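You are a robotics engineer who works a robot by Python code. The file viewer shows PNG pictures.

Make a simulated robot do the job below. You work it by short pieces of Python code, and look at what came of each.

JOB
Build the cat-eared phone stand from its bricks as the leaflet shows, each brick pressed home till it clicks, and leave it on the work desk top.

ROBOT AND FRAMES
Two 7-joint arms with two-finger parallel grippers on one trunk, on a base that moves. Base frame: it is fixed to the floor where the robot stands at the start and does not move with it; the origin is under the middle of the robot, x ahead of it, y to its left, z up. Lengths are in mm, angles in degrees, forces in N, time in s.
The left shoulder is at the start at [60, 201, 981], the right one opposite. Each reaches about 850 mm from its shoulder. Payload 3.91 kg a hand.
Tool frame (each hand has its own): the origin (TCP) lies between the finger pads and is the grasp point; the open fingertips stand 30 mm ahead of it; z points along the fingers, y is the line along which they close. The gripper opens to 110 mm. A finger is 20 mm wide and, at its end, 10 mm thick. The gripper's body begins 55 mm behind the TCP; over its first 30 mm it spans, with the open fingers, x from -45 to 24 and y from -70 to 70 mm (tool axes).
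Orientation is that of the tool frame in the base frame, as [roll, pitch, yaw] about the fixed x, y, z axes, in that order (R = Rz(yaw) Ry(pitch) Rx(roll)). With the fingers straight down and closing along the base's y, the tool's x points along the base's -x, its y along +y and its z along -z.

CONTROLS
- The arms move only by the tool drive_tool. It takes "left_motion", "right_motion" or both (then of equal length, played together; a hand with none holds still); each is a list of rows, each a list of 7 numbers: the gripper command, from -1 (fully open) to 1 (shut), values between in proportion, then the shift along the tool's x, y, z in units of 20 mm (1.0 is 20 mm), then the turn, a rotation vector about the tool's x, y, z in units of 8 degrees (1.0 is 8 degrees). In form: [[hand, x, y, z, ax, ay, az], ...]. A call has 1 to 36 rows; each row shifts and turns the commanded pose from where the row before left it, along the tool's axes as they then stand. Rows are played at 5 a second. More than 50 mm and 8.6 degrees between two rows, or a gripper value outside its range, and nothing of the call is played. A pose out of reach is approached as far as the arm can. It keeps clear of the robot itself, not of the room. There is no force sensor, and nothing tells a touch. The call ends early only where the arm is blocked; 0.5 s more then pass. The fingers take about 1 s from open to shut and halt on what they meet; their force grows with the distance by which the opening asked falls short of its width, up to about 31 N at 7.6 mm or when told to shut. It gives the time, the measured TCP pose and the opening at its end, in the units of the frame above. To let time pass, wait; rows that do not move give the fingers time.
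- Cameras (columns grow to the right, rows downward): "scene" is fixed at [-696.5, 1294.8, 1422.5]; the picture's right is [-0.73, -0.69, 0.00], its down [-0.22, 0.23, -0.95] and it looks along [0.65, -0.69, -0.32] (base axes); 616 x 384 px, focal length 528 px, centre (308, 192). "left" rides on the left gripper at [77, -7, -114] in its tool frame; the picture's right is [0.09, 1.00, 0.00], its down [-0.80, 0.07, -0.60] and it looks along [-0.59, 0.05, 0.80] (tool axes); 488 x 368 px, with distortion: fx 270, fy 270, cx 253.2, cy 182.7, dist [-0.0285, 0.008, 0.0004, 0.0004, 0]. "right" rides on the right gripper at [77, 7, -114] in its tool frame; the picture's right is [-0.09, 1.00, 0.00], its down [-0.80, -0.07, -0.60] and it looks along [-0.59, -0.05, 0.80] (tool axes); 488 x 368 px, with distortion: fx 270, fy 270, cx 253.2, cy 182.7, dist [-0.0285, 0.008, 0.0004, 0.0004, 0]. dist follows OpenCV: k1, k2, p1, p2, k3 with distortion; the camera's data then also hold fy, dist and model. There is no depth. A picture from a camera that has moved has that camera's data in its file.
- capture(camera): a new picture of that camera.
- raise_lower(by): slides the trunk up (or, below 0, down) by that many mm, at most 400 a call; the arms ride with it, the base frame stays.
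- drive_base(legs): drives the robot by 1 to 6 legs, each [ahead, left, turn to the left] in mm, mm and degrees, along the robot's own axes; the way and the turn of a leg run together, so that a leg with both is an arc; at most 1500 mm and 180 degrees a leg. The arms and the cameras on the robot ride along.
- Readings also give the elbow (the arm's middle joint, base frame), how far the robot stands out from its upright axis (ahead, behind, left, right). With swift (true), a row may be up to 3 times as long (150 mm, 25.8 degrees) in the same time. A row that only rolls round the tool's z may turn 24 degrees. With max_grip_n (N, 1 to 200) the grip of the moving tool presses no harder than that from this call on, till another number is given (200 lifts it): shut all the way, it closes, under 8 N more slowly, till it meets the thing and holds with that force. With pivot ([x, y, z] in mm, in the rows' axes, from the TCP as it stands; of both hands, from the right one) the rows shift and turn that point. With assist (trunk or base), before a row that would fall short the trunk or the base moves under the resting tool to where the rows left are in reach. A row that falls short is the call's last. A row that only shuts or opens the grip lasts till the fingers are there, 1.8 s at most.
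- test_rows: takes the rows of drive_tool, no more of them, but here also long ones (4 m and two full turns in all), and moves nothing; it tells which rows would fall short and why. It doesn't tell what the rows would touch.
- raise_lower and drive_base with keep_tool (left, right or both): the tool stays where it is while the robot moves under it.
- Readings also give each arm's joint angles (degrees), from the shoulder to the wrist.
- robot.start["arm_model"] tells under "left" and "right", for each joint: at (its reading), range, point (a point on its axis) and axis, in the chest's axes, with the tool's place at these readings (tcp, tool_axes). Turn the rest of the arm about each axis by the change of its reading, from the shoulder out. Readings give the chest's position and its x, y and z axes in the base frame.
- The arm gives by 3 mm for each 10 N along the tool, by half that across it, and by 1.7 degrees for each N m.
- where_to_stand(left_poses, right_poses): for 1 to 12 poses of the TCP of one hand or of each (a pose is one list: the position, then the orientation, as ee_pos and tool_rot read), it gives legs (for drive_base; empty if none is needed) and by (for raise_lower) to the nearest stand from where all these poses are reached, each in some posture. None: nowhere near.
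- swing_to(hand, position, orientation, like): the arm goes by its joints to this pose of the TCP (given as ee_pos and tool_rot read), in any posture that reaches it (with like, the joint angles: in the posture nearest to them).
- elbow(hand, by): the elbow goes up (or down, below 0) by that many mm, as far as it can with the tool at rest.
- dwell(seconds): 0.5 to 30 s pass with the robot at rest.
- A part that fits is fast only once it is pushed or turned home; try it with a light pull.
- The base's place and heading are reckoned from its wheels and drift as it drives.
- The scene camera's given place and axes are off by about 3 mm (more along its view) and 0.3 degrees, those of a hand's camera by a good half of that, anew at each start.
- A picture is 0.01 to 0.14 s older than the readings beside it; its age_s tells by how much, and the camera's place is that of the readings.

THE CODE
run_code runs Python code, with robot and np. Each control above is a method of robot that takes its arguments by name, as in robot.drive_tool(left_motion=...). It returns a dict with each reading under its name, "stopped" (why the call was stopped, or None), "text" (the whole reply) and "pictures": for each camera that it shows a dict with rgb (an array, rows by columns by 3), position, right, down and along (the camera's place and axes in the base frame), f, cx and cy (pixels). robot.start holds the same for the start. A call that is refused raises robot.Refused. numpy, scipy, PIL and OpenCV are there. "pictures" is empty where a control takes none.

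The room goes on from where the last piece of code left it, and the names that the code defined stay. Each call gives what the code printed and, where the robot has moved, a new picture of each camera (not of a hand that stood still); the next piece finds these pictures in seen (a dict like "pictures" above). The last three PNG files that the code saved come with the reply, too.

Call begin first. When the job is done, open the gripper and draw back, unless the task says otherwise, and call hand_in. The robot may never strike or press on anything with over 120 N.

Request:
begin()

```text
The code runs in /workdir/runs/start0.
time: 0.0
left_ee_pos: [442.8, 50.4, 1086.9]
left_tool_rot: [179.9, 0.0, 179.9]
left_finger_gap: 110.3
left_joint angles: [-34.7, 26.1, -2.5, 75.5, -15.8, 89.4, 34.0]
left_elbow: [183.8, 225.5, 1294.8]
right_ee_pos: [423.7, -339.2, 1089.0]
right_tool_rot: [179.9, -0.2, -179.9]
right_finger_gap: 109.9
right_joint angles: [0.8, 8.7, -2.9, 79.9, -19.6, 90.1, -3.9]
right_elbow: [112.6, -316.0, 1295.4]
trunk travel left (down, up): [-425.0, 165.0]
robot x, y, heading: [0.2, 0.7, -0.1]
stands out: [495.0, 287.0, 299.0, 409.0]
chest position: [1.9, -2.5, 980.7]
chest axes: [[1.0, 0.0, -0.0016], [0.0, 1.0, 0.0006], [0.0016, -0.0006, 1.0]]
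at 0 s; pictures: scene, right, left
```

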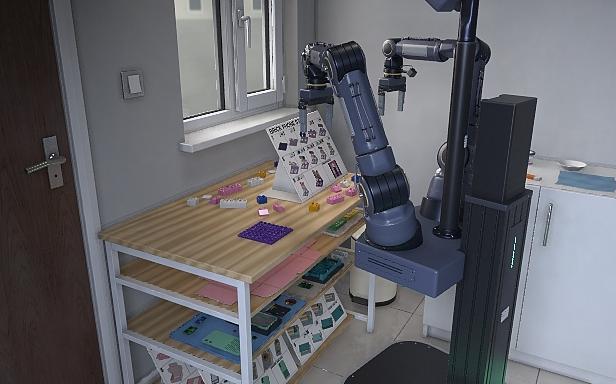

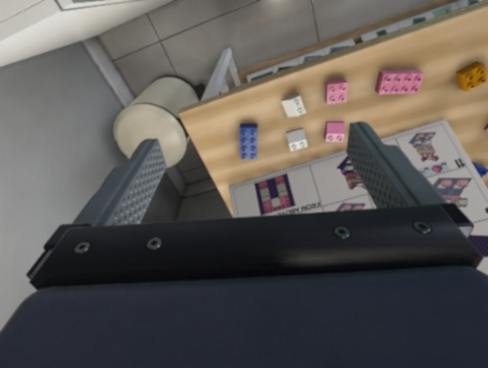

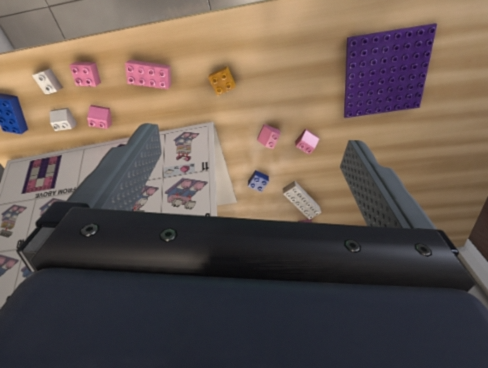

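```python
import numpy as np, cv2, json
from PIL import Image
s=robot.start
print(s.keys())
for k,v in s.items():
    if k not in('pictures','text'): print(k,v)
for c,p in s['pictures'].items():
    print(c,{k:(v if k!='rgb' else v.shape) for k,v in p.items()})
def save(name,img,scale=1,crop=None):
    im=img
    if crop is not None:
        x0,y0,x1,y1=crop; im=im[y0:y1,x0:x1]
    if scale!=1: im=cv2.resize(im,None,fx=scale,fy=scale,interpolation=cv2.INTER_CUBIC)
    Image.fromarray(im).save(name)
save('a.png',s['pictures']['scene']['rgb'],5,(170,90,390,270))
save('b.png',s['pictures']['left']['rgb'],3)
save('c.png',s['pictures']['right']['rgb'],3)
```

```text
dict_keys(['stopped', 'text', 'time', 'left_ee_pos', 'left_tool_rot', 'left_finger_gap', 'left_joint angles', 'left_elbow', 'right_ee_pos', 'right_tool_rot', 'right_finger_gap', 'right_joint angles', 'right_elbow', 'trunk travel left (down, up)', 'robot x, y, heading', 'stands out', 'chest position', 'chest axes', 'pictures', 'arm_model'])
stopped None
time 0.0
left_ee_pos [442.8, 50.4, 1086.9]
left_tool_rot [179.9, 0.0, 179.9]
left_finger_gap 110.3
left_joint angles [-34.7, 26.1, -2.5, 75.5, -15.8, 89.4, 34.0]
left_elbow [183.8, 225.5, 1294.8]
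right_ee_pos [423.7, -339.2, 1089.0]
right_tool_rot [179.9, -0.2, -179.9]
right_finger_gap 109.9
right_joint angles [0.8, 8.7, -2.9, 79.9, -19.6, 90.1, -3.9]
right_elbow [112.6, -316.0, 1295.4]
trunk travel left (down, up) [-425.0, 165.0]
robot x, y, heading [0.2, 0.7, -0.1]
stands out [495.0, 287.0, 299.0, 409.0]
chest position [1.9, -2.5, 980.7]
chest axes [[1.0, 0.0, -0.0016], [0.0, 1.0, 0.0006], [0.0016, -0.0006, 1.0]]
arm_model {'left': {'at': [-34.66, 26.08, -2.48, 75.52, -15.77, 89.44, 34.01], 'range': [[-129.0, 129.0], [-84.0, 118.0], [-147.0, 147.0], [2.0, 152.0], [-164.0, 164.0], [-115.0, 115.0], [-172.0, 172.0]], 'point': [[58.7, 146.7, -151.0], [58.4, 202.0, 0.2], [94.9, 209.5, 94.5], [180.1, 226.9, 314.5], [262.9, 171.1, 313.8], [438.7, 52.4, 312.2], [438.9, 52.4, 242.2]], 'axis': [[-0.0015, 0.3435, 0.9392], [0.5692, 0.7724, -0.2816], [-0.36, -0.0737, -0.93], [0.5367, 0.799, -0.2711], [-0.8289, 0.5593, 0.0076], [0.5594, 0.8289, 0.0008], [-0.0023, 0.0006, 1.0]], 'slides': [False, False, False, False, False, False, False], 'tcp': [439.2, 52.3, 107.2], 'tool_axes': [[-1.0, 0.0001, -0.0023], [0.0001, 1.0, -0.0006], [0.0023, -0.0006, -1.0]]}, 'right': {'at': [0.78, 8.68, -2.92, 79.86, -19.56, 90.09, -3.92], 'range': [[-129.0, 129.0], [-84.0, 118.0], [-147.0, 147.0], [2.0, 152.0], [-164.0, 164.0], [-115.0, 115.0], [-172.0, 172.0]], 'point': [[58.7, -145.7, -150.8], [58.4, -200.8, 0.4], [73.6, -235.3, 94.6], [108.9, -315.8, 314.2], [208.5, -322.7, 314.6], [420.2, -337.2, 315.4], [420.3, -337.3, 245.4]], 'axis': [[0.0015, 0.3423, -0.9396], [0.0131, 0.9395, 0.3423], [0.1494, -0.3403, 0.9284], [0.0634, 0.9403, 0.3345], [0.9976, -0.0686, 0.0039], [0.0686, 0.9976, -0.0004], [0.0023, -0.0005, -1.0]], 'slides': [False, False, False, False, False, False, False], 'tcp': [420.6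, -337.4, 110.4], 'tool_axes': [[-1.0, 0.0002, -0.0023], [0.0002, 1.0, -0.0006], [0.0023, -0.0005, -1.0]]}}
scene {'position': array([-696.5, 1294.8, 1422.5]), 'right': array([-0.7256, -0.6881,  0.    ]), 'down': array([-0.222 ,  0.2341, -0.9465]), 'along': array([ 0.6513, -0.6868, -0.3226]), 'f': 527.5, 'cx': 308.0, 'cy': 192.0, 'age_s': 0.03, 'rgb': (384, 616, 3)}
right {'position': array([ 347.1, -330.5, 1204. ]), 'right': array([8.840e-02, 9.961e-01, 4.000e-04]), 'down': array([ 0.802 , -0.0714,  0.593 ]), 'along': array([ 0.5907, -0.0521, -0.8052]), 'f': 270.0, 'cx': 253.2, 'cy': 182.7, 'fy': 270.0, 'dist': array([-0.0285,  0.008 ,  0.0004,  0.0004,  0.    ]), 'model': 'radial', 'age_s': 0.048, 'rgb': (368, 488, 3)}
left {'position': array([ 365.6,   44.3, 1200.8]), 'right': array([-0.0882,  0.9961,  0.0013]), 'down': array([0.8021, 0.0703, 0.5932]), 'along': array([ 0.5907,  0.0534, -0.8051]), 'f': 270.0, 'cx': 253.2, 'cy': 182.7, 'fy': 270.0, 'dist': array([-0.0285,  0.008 ,  0.0004,  0.0004,  0.    ]), 'model': 'radial', 'age_s': 0.037, 'rgb': (368, 488, 3)}
at 0 s; pictures: a.png, b.png, c.png
```

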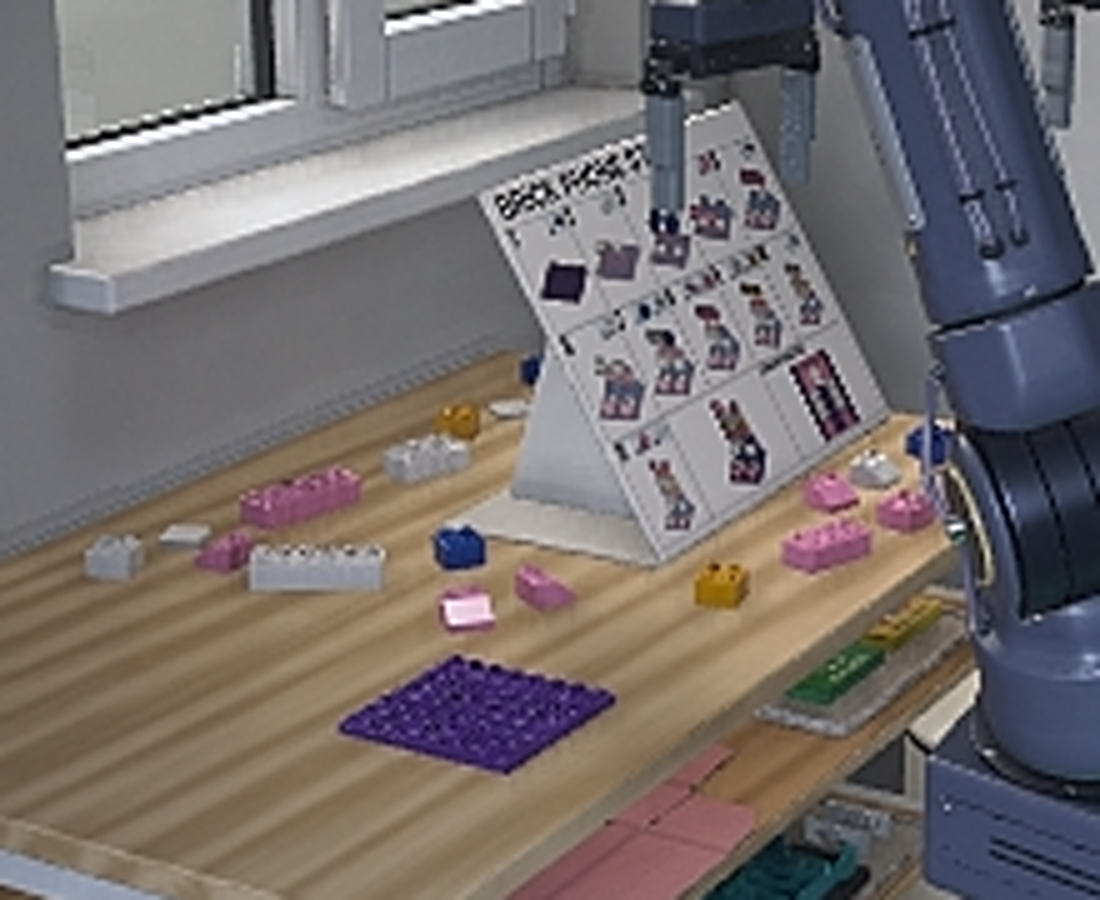

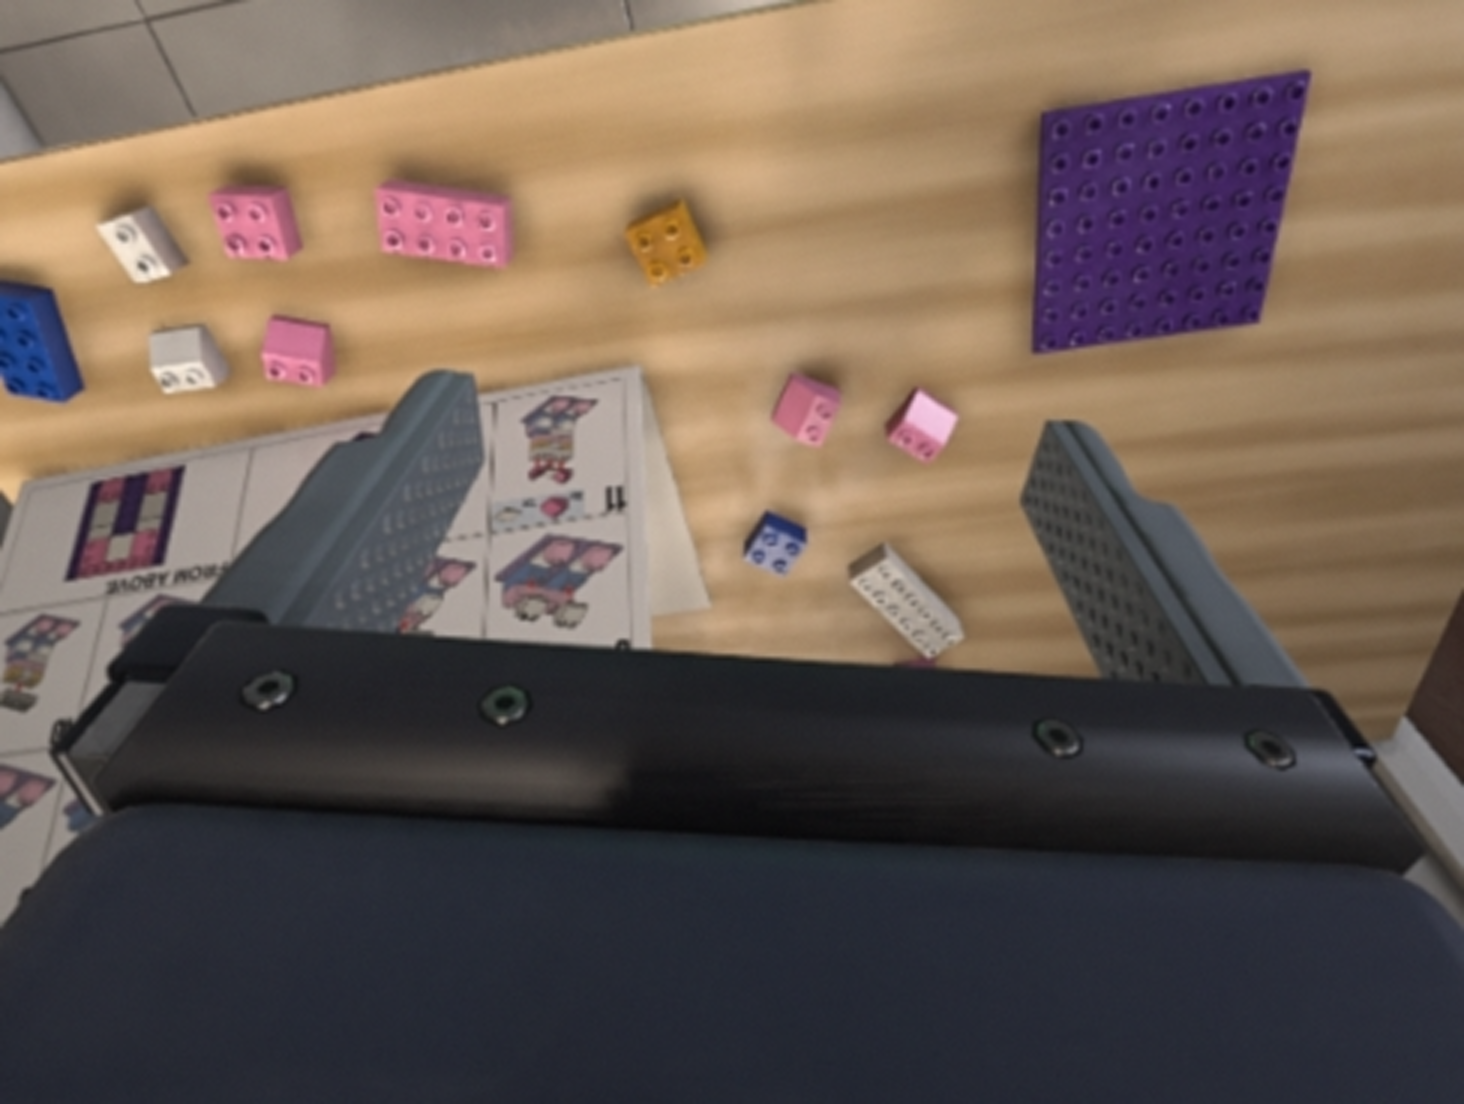

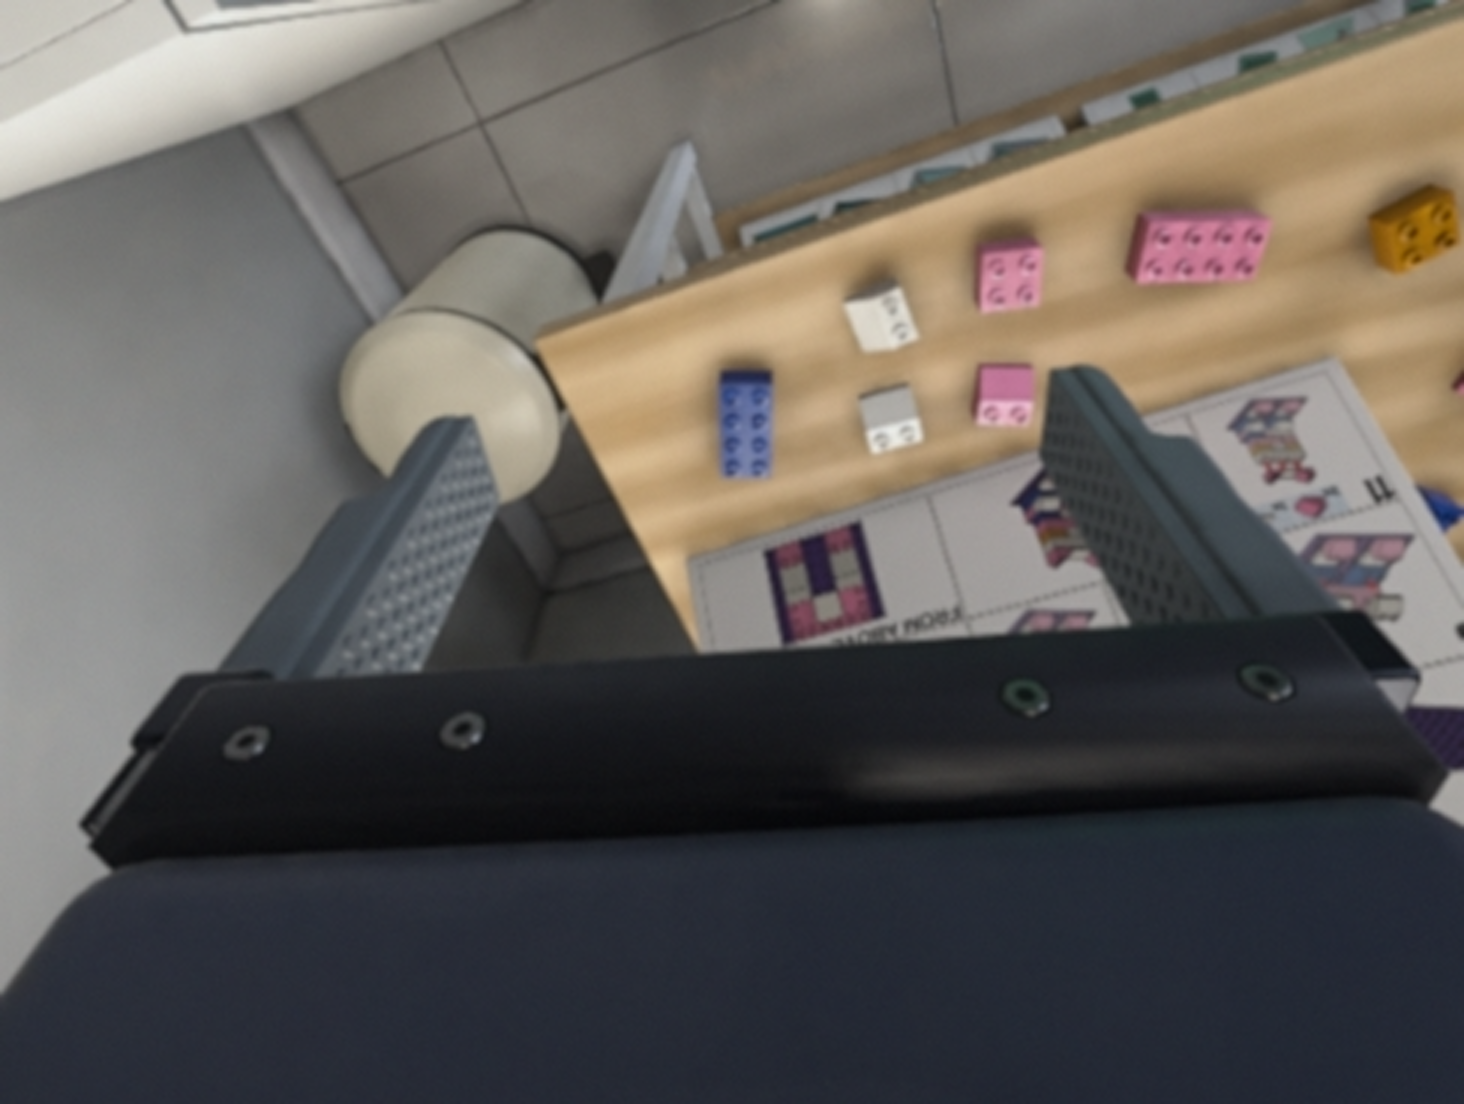

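```python
from scipy.spatial.transform import Rotation as Rot
from scipy.optimize import least_squares
import pickle, time
np.set_printoptions(precision=2,suppress=True,linewidth=160)
def Rm(rpy): return Rot.from_euler('xyz',rpy,degrees=True).as_matrix()
def rpy(R): return Rot.from_matrix(R).as_euler('xyz',degrees=True)
def camK(p):
    return np.array([[p['f'],0,p['cx']],[0,p.get('fy',p['f']),p['cy']],[0,0,1.]]), np.array(p.get('dist',np.zeros(5)),float)
def camR(p):
    M=np.stack([p['right'],p['down'],p['along']],1).astype(float)
    U,_,Vt=np.linalg.svd(M); return U@Vt
def ray(p,uv):
    K,d=camK(p)
    n=cv2.undistortPoints(np.array(uv,float).reshape(-1,1,2),K,d).reshape(-1,2)
    v=np.c_[n,np.ones(len(n))]@camR(p).T
    v/=np.linalg.norm(v,axis=1)[:,None]
    return v if np.ndim(uv)>1 else v[0]
def proj(p,X):
    K,d=camK(p); X=np.asarray(X,float)
    Xc=(X.reshape(-1,3)-p['position'])@camR(p)
    x=Xc[:,0]/Xc[:,2]; y=Xc[:,1]/Xc[:,2]; r2=x*x+y*y
    rad=1+d[0]*r2+d[1]*r2*r2
    xd=x*rad+2*d[2]*x*y+d[3]*(r2+2*x*x); yd=y*rad+d[2]*(r2+2*y*y)+2*d[3]*x*y
    uv=np.c_[K[0,0]*xd+K[0,2],K[1,1]*yd+K[1,2]]
    return uv.reshape(X.shape[:-1]+(2,))
def onz(p,uv,z):
    v=ray(p,uv); o=np.array(p['position'])
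    t=(z-o[2])/v[...,2]
    return o+v*np.asarray(t)[...,None]
def tri(obs):
    A=np.zeros((3,3));b=np.zeros(3)
    for p,uv in obs:
        v=ray(p,uv);M=np.eye(3)-np.outer(v,v);A+=M;b+=M@p['position']
    X=np.linalg.solve(A,b)
    return X,[np.round(proj(p,X)-uv,1) for p,uv in obs]
P0=s['pictures'];L,R_,S=P0['left'],P0['right'],P0['scene']
def u3(x,y,k=3,o=(0,0)): return np.array([(x+.5)/k-.5+o[0],(y+.5)/k-.5+o[1]])
def us(x,y): return u3(x,y,5,(170,90))
print('leaf BL',tri([(L,u3(640,367)),(R_,u3(1335,358)),(S,us(660,563))]))
print('leaf BR',tri([(L,u3(22,482)),(R_,u3(688,556)),(S,us(890,413))]))
print('pink2x4',tri([(L,u3(440,230)),(R_,u3(1203,250))]))
print('plate',tri([(L,u3(1310,72)),(S,us(507,772))]),tri([(L,u3(1043,113)),(S,us(614,697))]),tri([(L,u3(1033,352)),(S,us(457,657))]),tri([(L,u3(1259,322)),(S,us(339,727))]))
```

```text
leaf BL (array([566.14,  -8.2 , 761.01]), [array([-0.3,  1.2]), array([1.7, 1.3]), array([1.1, 0.9])])
leaf BR (array([ 674.59, -405.27,  766.16]), [array([-1.3,  0.8]), array([1.8, 1.8]), array([1., 1.])])
pink2x4 (array([ 491.37, -109.24,  771.13]), [array([ 0. , -0.6]), array([-0.1,  0.6])])
plate (array([385.89, 312.56, 758.74]), [array([0.7, 1.6]), array([0.8, 0.3])]) (array([416.31, 189.39, 761.26]), [array([1.1, 2.3]), array([1. , 0.3])]) (array([536.32, 218.08, 763.54]), [array([0.8, 1.6]), array([0.8, 0.5])]) (array([507.72, 342.55, 760.54]), [array([0.8, 1.6]), array([0.8, 0.5])])
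at 0 s; pictures: none, as the robot has not moved
```

```python
BL=np.array([566.1,-8.2,761]);BR=np.array([674.6,-405.3,761])
lu=(BR-BL)/np.linalg.norm(BR-BL)
def hit(p,uv,P,n):
    v=ray(p,uv);o=np.array(p['position']);t=((P-o)@n)/(v@n);return o+v*np.asarray(t)[...,None]
TL=hit(S,us(479,196),BL,lu);TR=hit(S,us(738,100),BR,lu)
print(TL,TR,np.linalg.norm(TL-BL),np.linalg.norm(TR-BR))
lv=((TL-BL)+(TR-BR));lv/=np.linalg.norm(lv); ln=np.cross(lu,lv);print(lv,ln)
# desk corners
for uv in [(98,235),(250,283)]: print(onz(S,np.array(uv,float),757))
print(onz(R_,u3(538,343),757), onz(S,us(510,350),757))
ST={'r':s}
CMD={}
GR={'left':-1.,'right':-1.}
def upd(r):
    ST['r']=r; return r
def pose(h):
    r=ST['r'];return np.array(r[h+'_ee_pos'],float),Rm(r[h+'_tool_rot'])
def mkrows(p0,R0,p1,R1,g,step=30,ang=7,nmin=1):
    rv=Rot.from_matrix(R0.T@R1).as_rotvec()
    n=int(max(nmin,np.ceil(np.linalg.norm(p1-p0)/step),np.ceil(np.degrees(np.linalg.norm(rv))/ang)))
    rows=[];Rp=R0
    for i in range(1,n+1):
        Ri=R0@Rot.from_rotvec(rv*i/n).as_matrix()
        d=Rp.T@((p1-p0)/n)/20; a=np.degrees(rv/n)/8
        rows.append([float(g)]+[float(x) for x in d]+[float(x) for x in a]);Rp=Ri
    return rows
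def test(h,p1,R1):
    p0,R0=pose(h)
    r=robot.test_rows(**{h+'_motion':mkrows(p0,R0,np.array(p1,float),R1,GR[h],45,8)[:36]})
    return r['text']
def move(h,p1,R1=None,g=None,step=30,ang=7,verbose=True,**kw):
    p0,R0=pose(h)
    if R1 is None:R1=R0
    if g is not None:GR[h]=g
    p1=np.array(p1,float)
    rows=mkrows(p0,R0,p1,R1,GR[h],step,ang)
    while rows:
        r=upd(robot.drive_tool(**{h+'_motion':rows[:36]},**kw));rows=rows[36:]
        if r['stopped']: print('STOPPED',r['stopped']);break
    p,R=pose(h)
    if verbose: print(h,'at',p,'err',p-p1,'rot err',np.degrees(Rot.from_matrix(R@R1.T).as_rotvec()),'gap',r[h+'_finger_gap'])
    return r
def viewpose(target,d,xhint,dist,off=20):
    # camera ray 'off' deg from tool z looks along d at target
    d=np.array(d,float);d/=np.linalg.norm(d)
    xh=np.array(xhint,float);xh-=d*(xh@d);xh/=np.linalg.norm(xh)
    a=np.radians(off)
    z=d*np.cos(a)+xh*np.sin(a);x=xh*np.cos(a)-d*np.sin(a)
    R=np.stack([x,np.cross(z,x),z],1)
    cam=np.array(target)-d*dist
    return cam-R@np.array([77,0,-114.]),R
LC=(BL+BR+TL+TR)/4
p,Rv=viewpose(LC,-ln,-lv,380);print(p,rpy(Rv));print(test('right',p,Rv))
```

```text
[ 713.98   32.21 1021.83] [ 823.03 -364.74 1028.11] 302.54744851119807 308.25549937799155
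[0.49 0.13 0.86] [-0.83 -0.23  0.5 ]
[838.47 639.27 757.  ]
[252.36 513.08 757.  ]
[ 515.88 -474.77  757.  ] [1102.65 -350.08  757.  ]
[ 505.05 -238.25 1045.81] [ 180.     39.81 -164.72]
every row is in reach
at 0 s; pictures: scene
```

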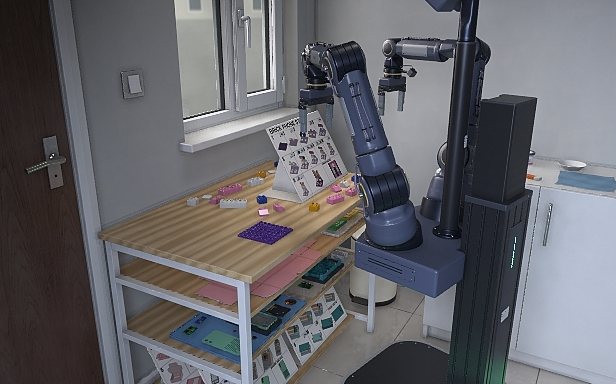

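```python
r=move('right',p,Rv)
print(r['text'])
pc=robot.capture(camera='right')['pictures']['right']
def rectleaf(pc,sc=3,box=(-10,-10,425,315)):
    # box in mm from top-left of sheet
    O=BL+lv*305
    xs=np.arange(box[0],box[2],1/sc);ys=np.arange(box[1],box[3],1/sc)
    X=O+xs[None,:,None]*lu-ys[:,None,None]*lv
    uv=proj(pc,X).astype(np.float32)
    return cv2.remap(pc['rgb'],uv[...,0],uv[...,1],cv2.INTER_LANCZOS4)
save('a.png',rectleaf(pc))
```

```text
right at [ 505.2 -238.  1046.1] err [0.15 0.25 0.29] rot err [ 0.2  -0.15 -0.25] gap 109.9
time: 2.0
left_ee_pos: [443.1, 50.6, 1087.3]
left_tool_rot: [179.8, 0.0, 179.9]
left_finger_gap: 110.3
left_joint angles: [-34.6, 26.2, -2.5, 75.3, -15.8, 89.6, 33.9]
left_elbow: [187.5, 226.3, 1291.6]
right_ee_pos: [505.2, -238.0, 1046.1]
right_tool_rot: [179.8, 40.0, -165.1]
right_finger_gap: 109.9
right_joint angles: [-0.8, 3.8, 1.2, 105.5, -13.6, 33.1, -11.1]
right_elbow: [78.3, -314.9, 1299.4]
right joints allow a turn about the tool's z of: [180.0, -160.0]
trunk travel left (down, up): [-425.0, 165.0]
robot x, y, heading: [0.2, 0.7, -0.1]
stands out: [548.0, 287.0, 299.0, 382.0]
chest position: [1.8, -2.4, 980.7]
chest axes: [[1.0, 0.0, -0.0015], [0.0, 1.0, 0.0005], [0.0015, -0.0005, 1.0]]
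at 2 s; pictures: scene, right, a.png
```

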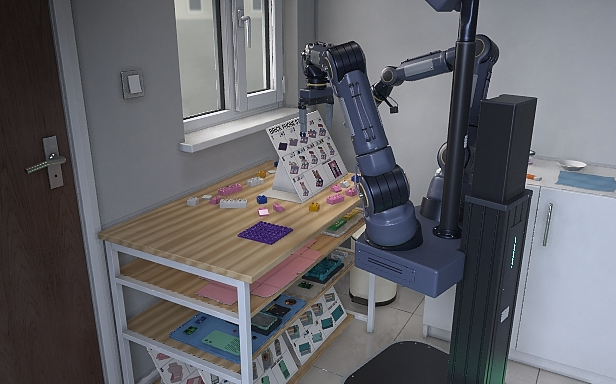

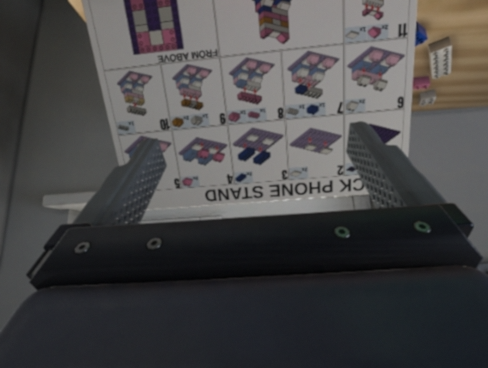

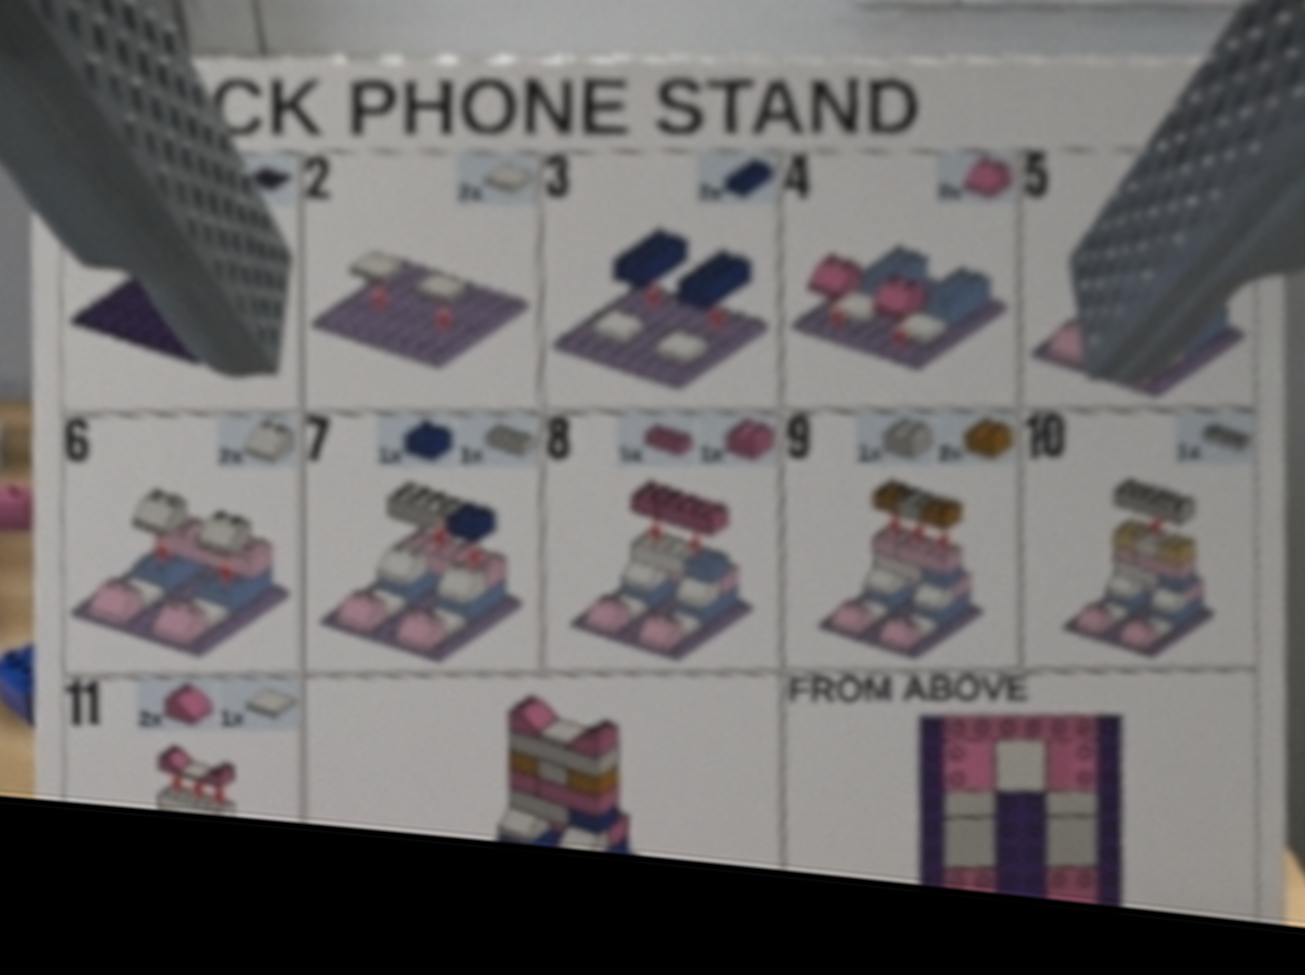

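```python
LO=BL+lv*305
LP={}
def lookcell(name,x,y,dist=195):
    p,Rv=viewpose(LO+lu*x-lv*y,-ln,-lv,dist,off=21)
    r=move('right',p,Rv,step=40)
    LP[name]=robot.capture(camera='right')['pictures']['right']
    return r
def cellimg(name,x,y,sc=8,w=44,h=46):
    im=rectleaf(LP[name],sc,(x-w,y-h,x+w,y+h)).astype(np.float32)
    im=im*(235/np.percentile(im,90))
    b=cv2.GaussianBlur(im,(0,0),sc*0.7)
    return np.clip(im+1.0*(im-b),0,255).astype(np.uint8)
cx_=[51,131,211,291,371];cy_=[84,171,258]
for i in [4,3,2,1]:
    lookcell(i+1,cx_[i],cy_[0])
save('a.png',np.hstack([cellimg(2,cx_[1],cy_[0]),cellimg(3,cx_[2],cy_[0])]))
save('b.png',np.hstack([cellimg(4,cx_[3],cy_[0]),cellimg(5,cx_[4],cy_[0])]))
```

```text
right at [ 736.1 -344.  1009.4] err [ 0.79  2.57 -0.11] rot err [-0.    0.01  0.22] gap 109.9
right at [ 714.4 -272.  1011.7] err [ 0.18 -2.6   2.19] rot err [-0.05 -0.11  0.16] gap 109.9
right at [ 693.  -191.1 1008.5] err [-0.14  1.12 -1.01] rot err [-0.08 -0.01 -0.24] gap 109.9
right at [ 671.4 -114.7 1009.1] err [-0.65  0.35 -0.41] rot err [-0.21  0.16  0.09] gap 109.9
at 8 s; pictures: scene, right, a.png, b.png
```

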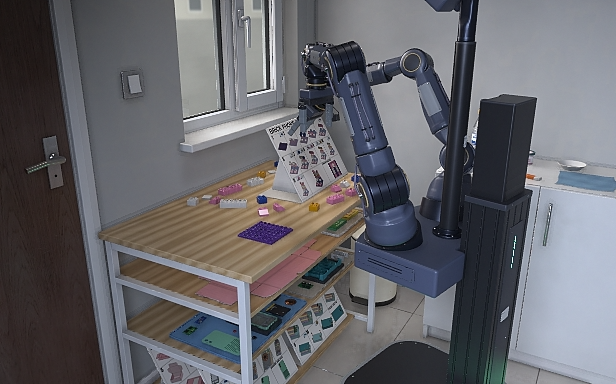

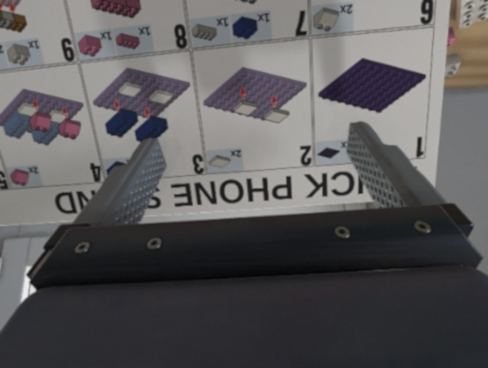

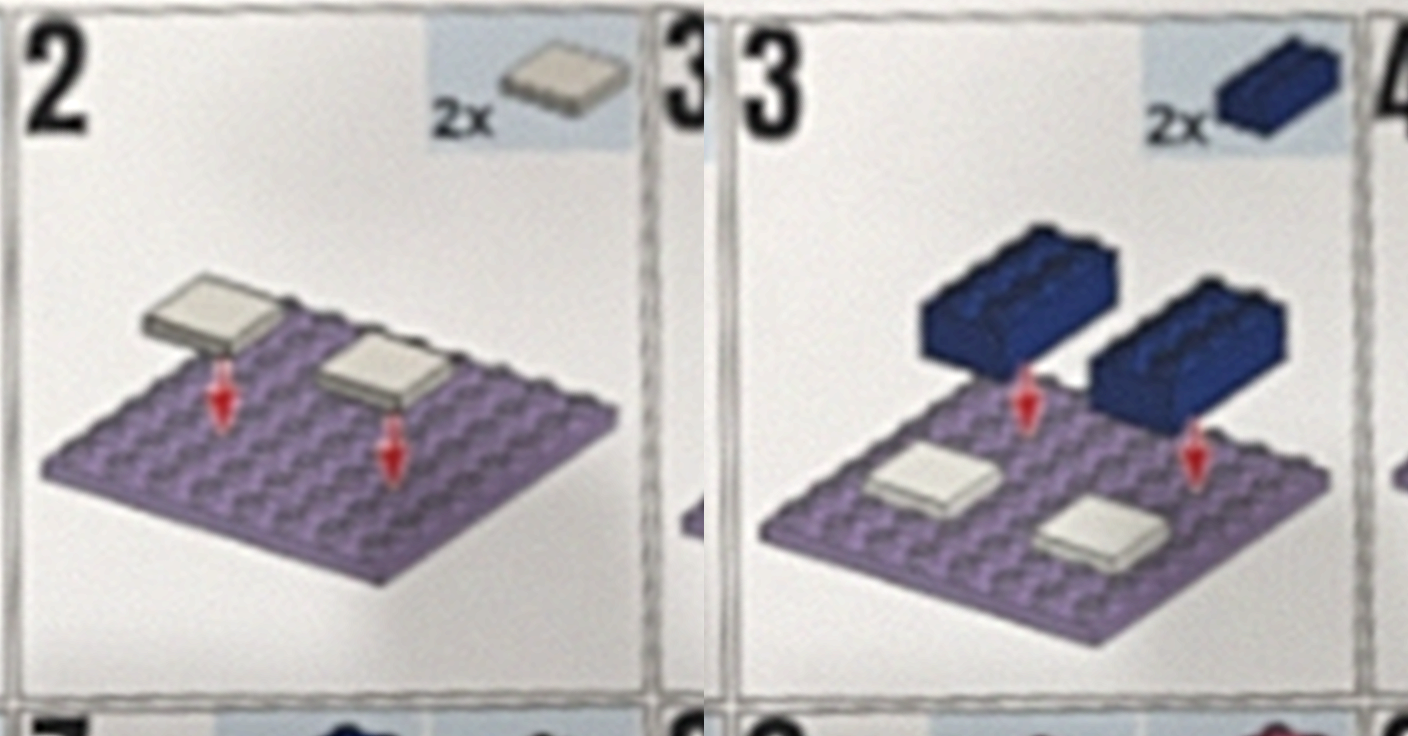

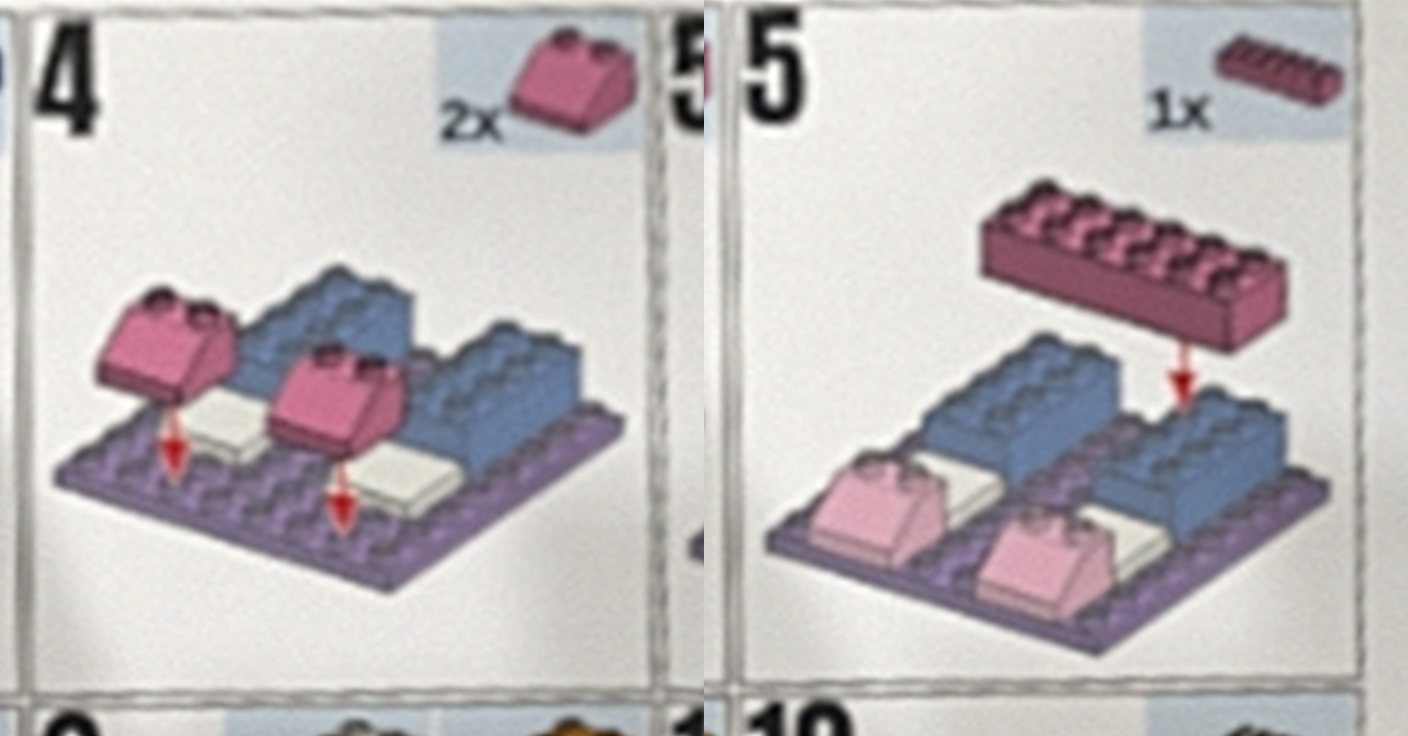

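```python
for i in [0,1,2,3,4]:
    lookcell(6+i,cx_[i],cy_[1])
save('a.png',np.hstack([cellimg(6,cx_[0],cy_[1]),cellimg(7,cx_[1],cy_[1])]))
save('b.png',np.hstack([cellimg(8,cx_[2],cy_[1]),cellimg(9,cx_[3],cy_[1])]))
save('c.png',np.hstack([cellimg(10,cx_[4],cy_[1]),cellimg(2,cx_[0],cy_[0])]))
```

```text
right at [610.3 -49.3 933.3] err [ 1.54  0.11 -1.01] rot err [-0.21  0.16  0.09] gap 109.9
right at [ 627.4 -127.7  935.6] err [-2.45 -1.12  1.29] rot err [ 0.38 -0.2  -0.23] gap 109.9
right at [ 652.2 -203.9  934.5] err [ 1.27 -0.14  0.19] rot err [0.4  0.01 0.43] gap 109.9
right at [ 671.3 -281.3  933.5] err [-0.72 -0.37 -0.81] rot err [-0.33  0.02 -0.23] gap 109.9
right at [ 692.9 -359.2  934.8] err [-0.2  -1.1   0.49] rot err [-0.36  0.12 -0.23] gap 109.9
at 13 s; pictures: scene, right, a.png, b.png, c.png
```

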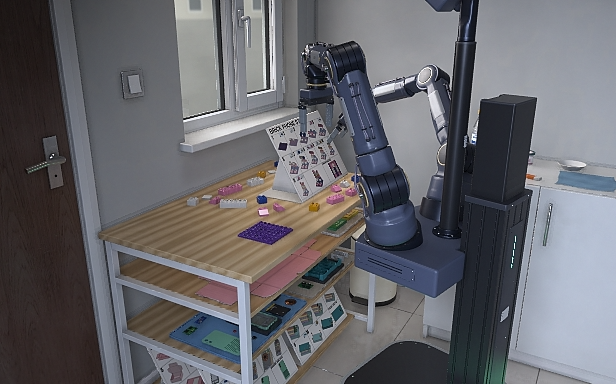

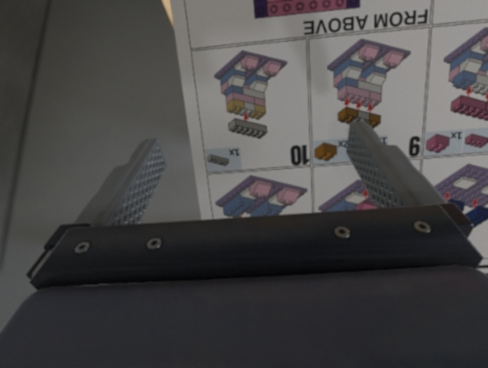

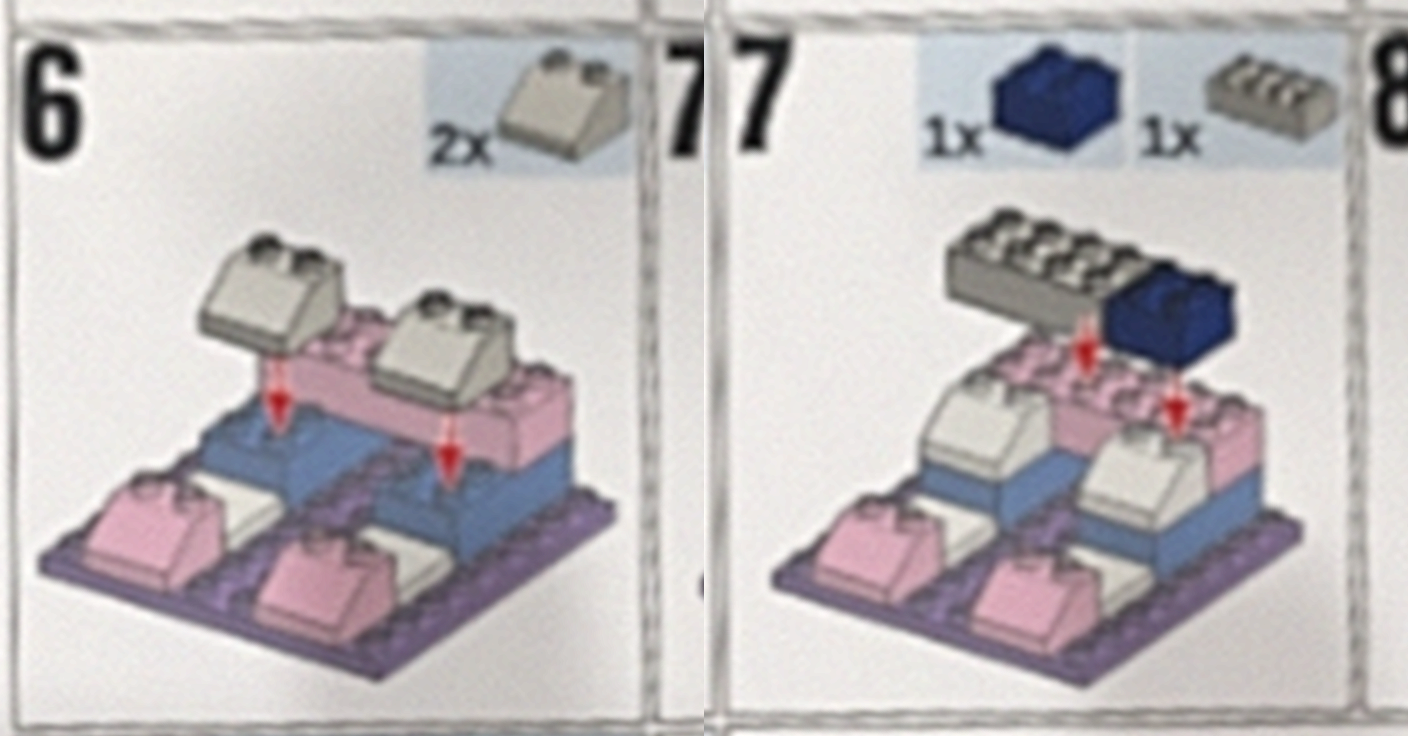

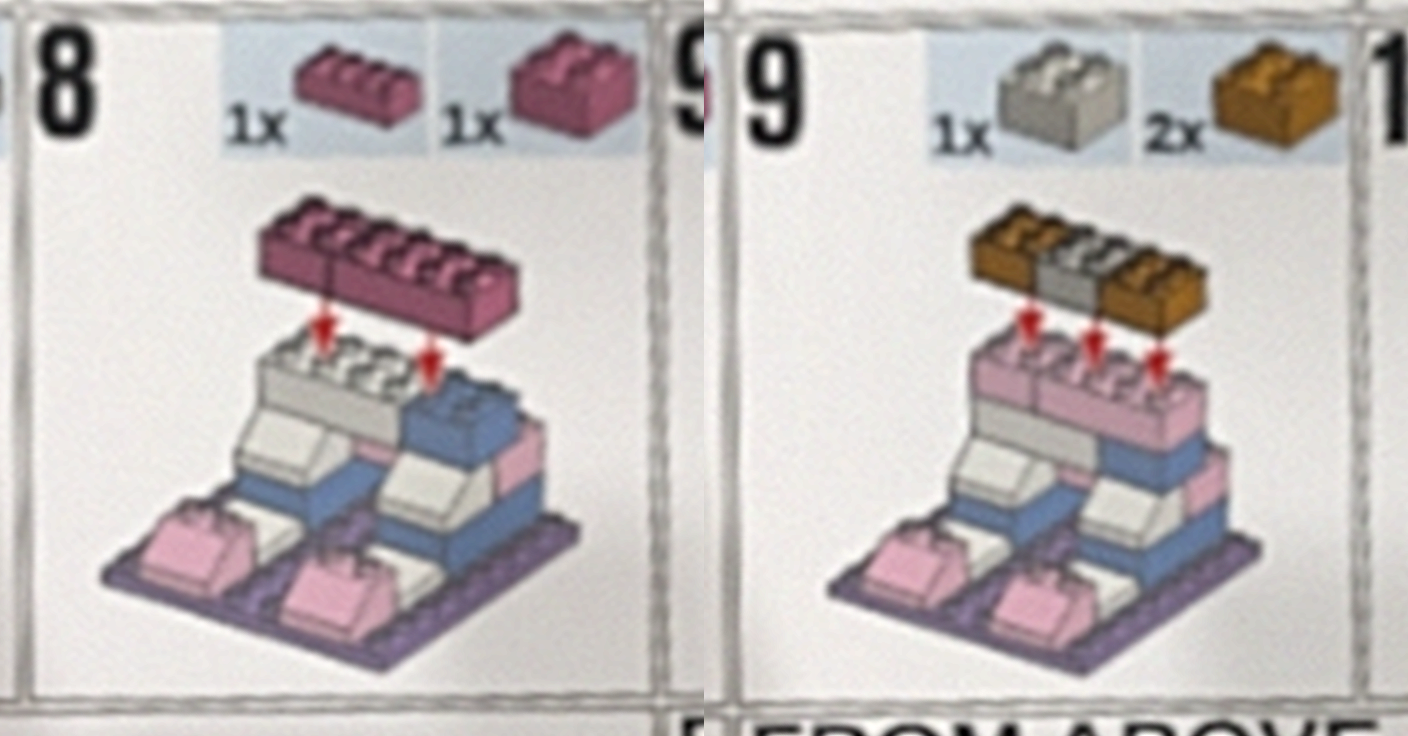

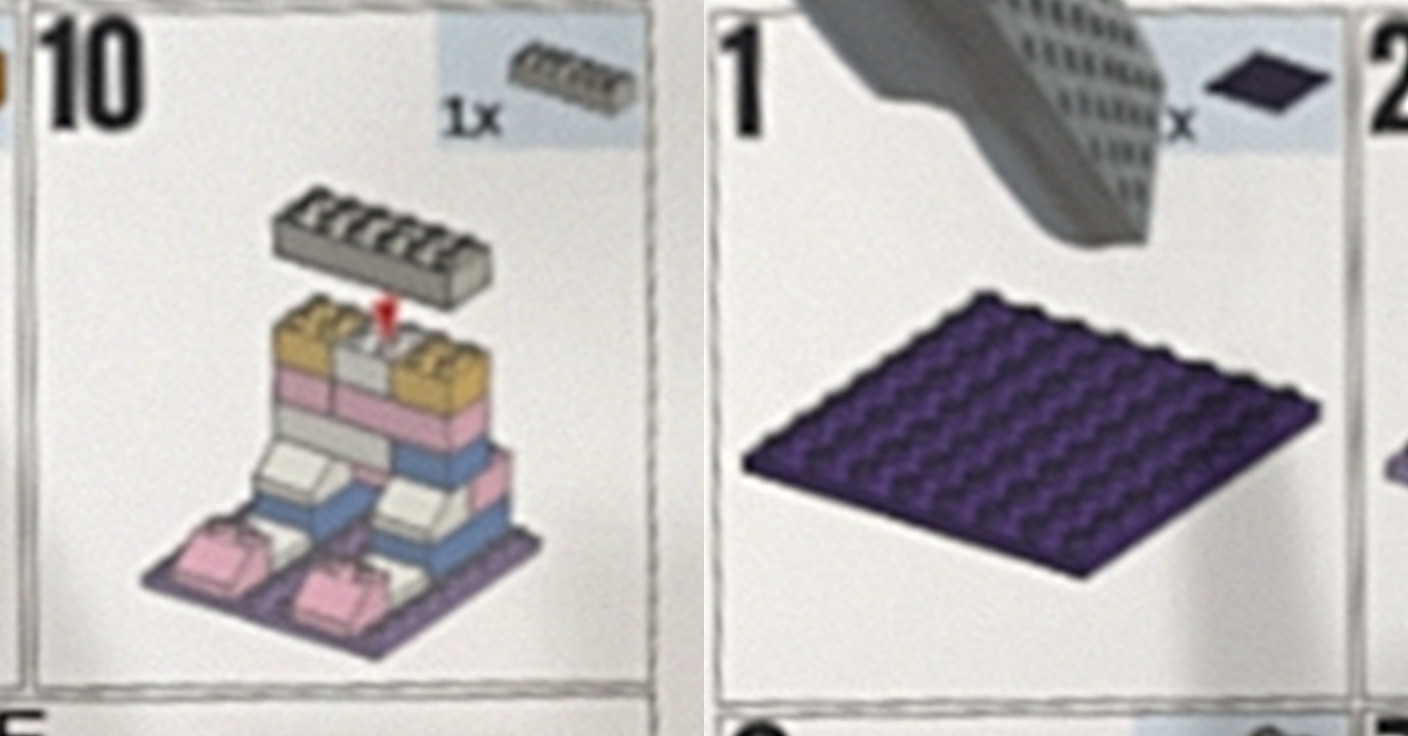

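```python
lookcell('top',331,cy_[2]-6)
lookcell('fin',171,cy_[2]-6)
lookcell(11,cx_[0],cy_[2]-6)
save('a.png',cellimg('top',331,cy_[2],sc=11,w=50))
save('b.png',cellimg('fin',171,cy_[2],sc=11,w=50))
save('c.png',cellimg(11,cx_[0],cy_[2],sc=11))
```

```text
right at [ 643.6 -328.7  863.5] err [ 0.33  1.55 -0.8 ] rot err [ 0.   -0.3  -0.14] gap 109.9
right at [ 599.9 -174.5  865.4] err [-1.19  1.41  1.1 ] rot err [ 0.17 -0.05  0.14] gap 109.9
right at [569.4 -59.2 865.7] err [-0.07  0.95  1.4 ] rot err [-0.13  0.18  0.16] gap 109.9
at 17 s; pictures: scene, right, a.png, b.png, c.png
```

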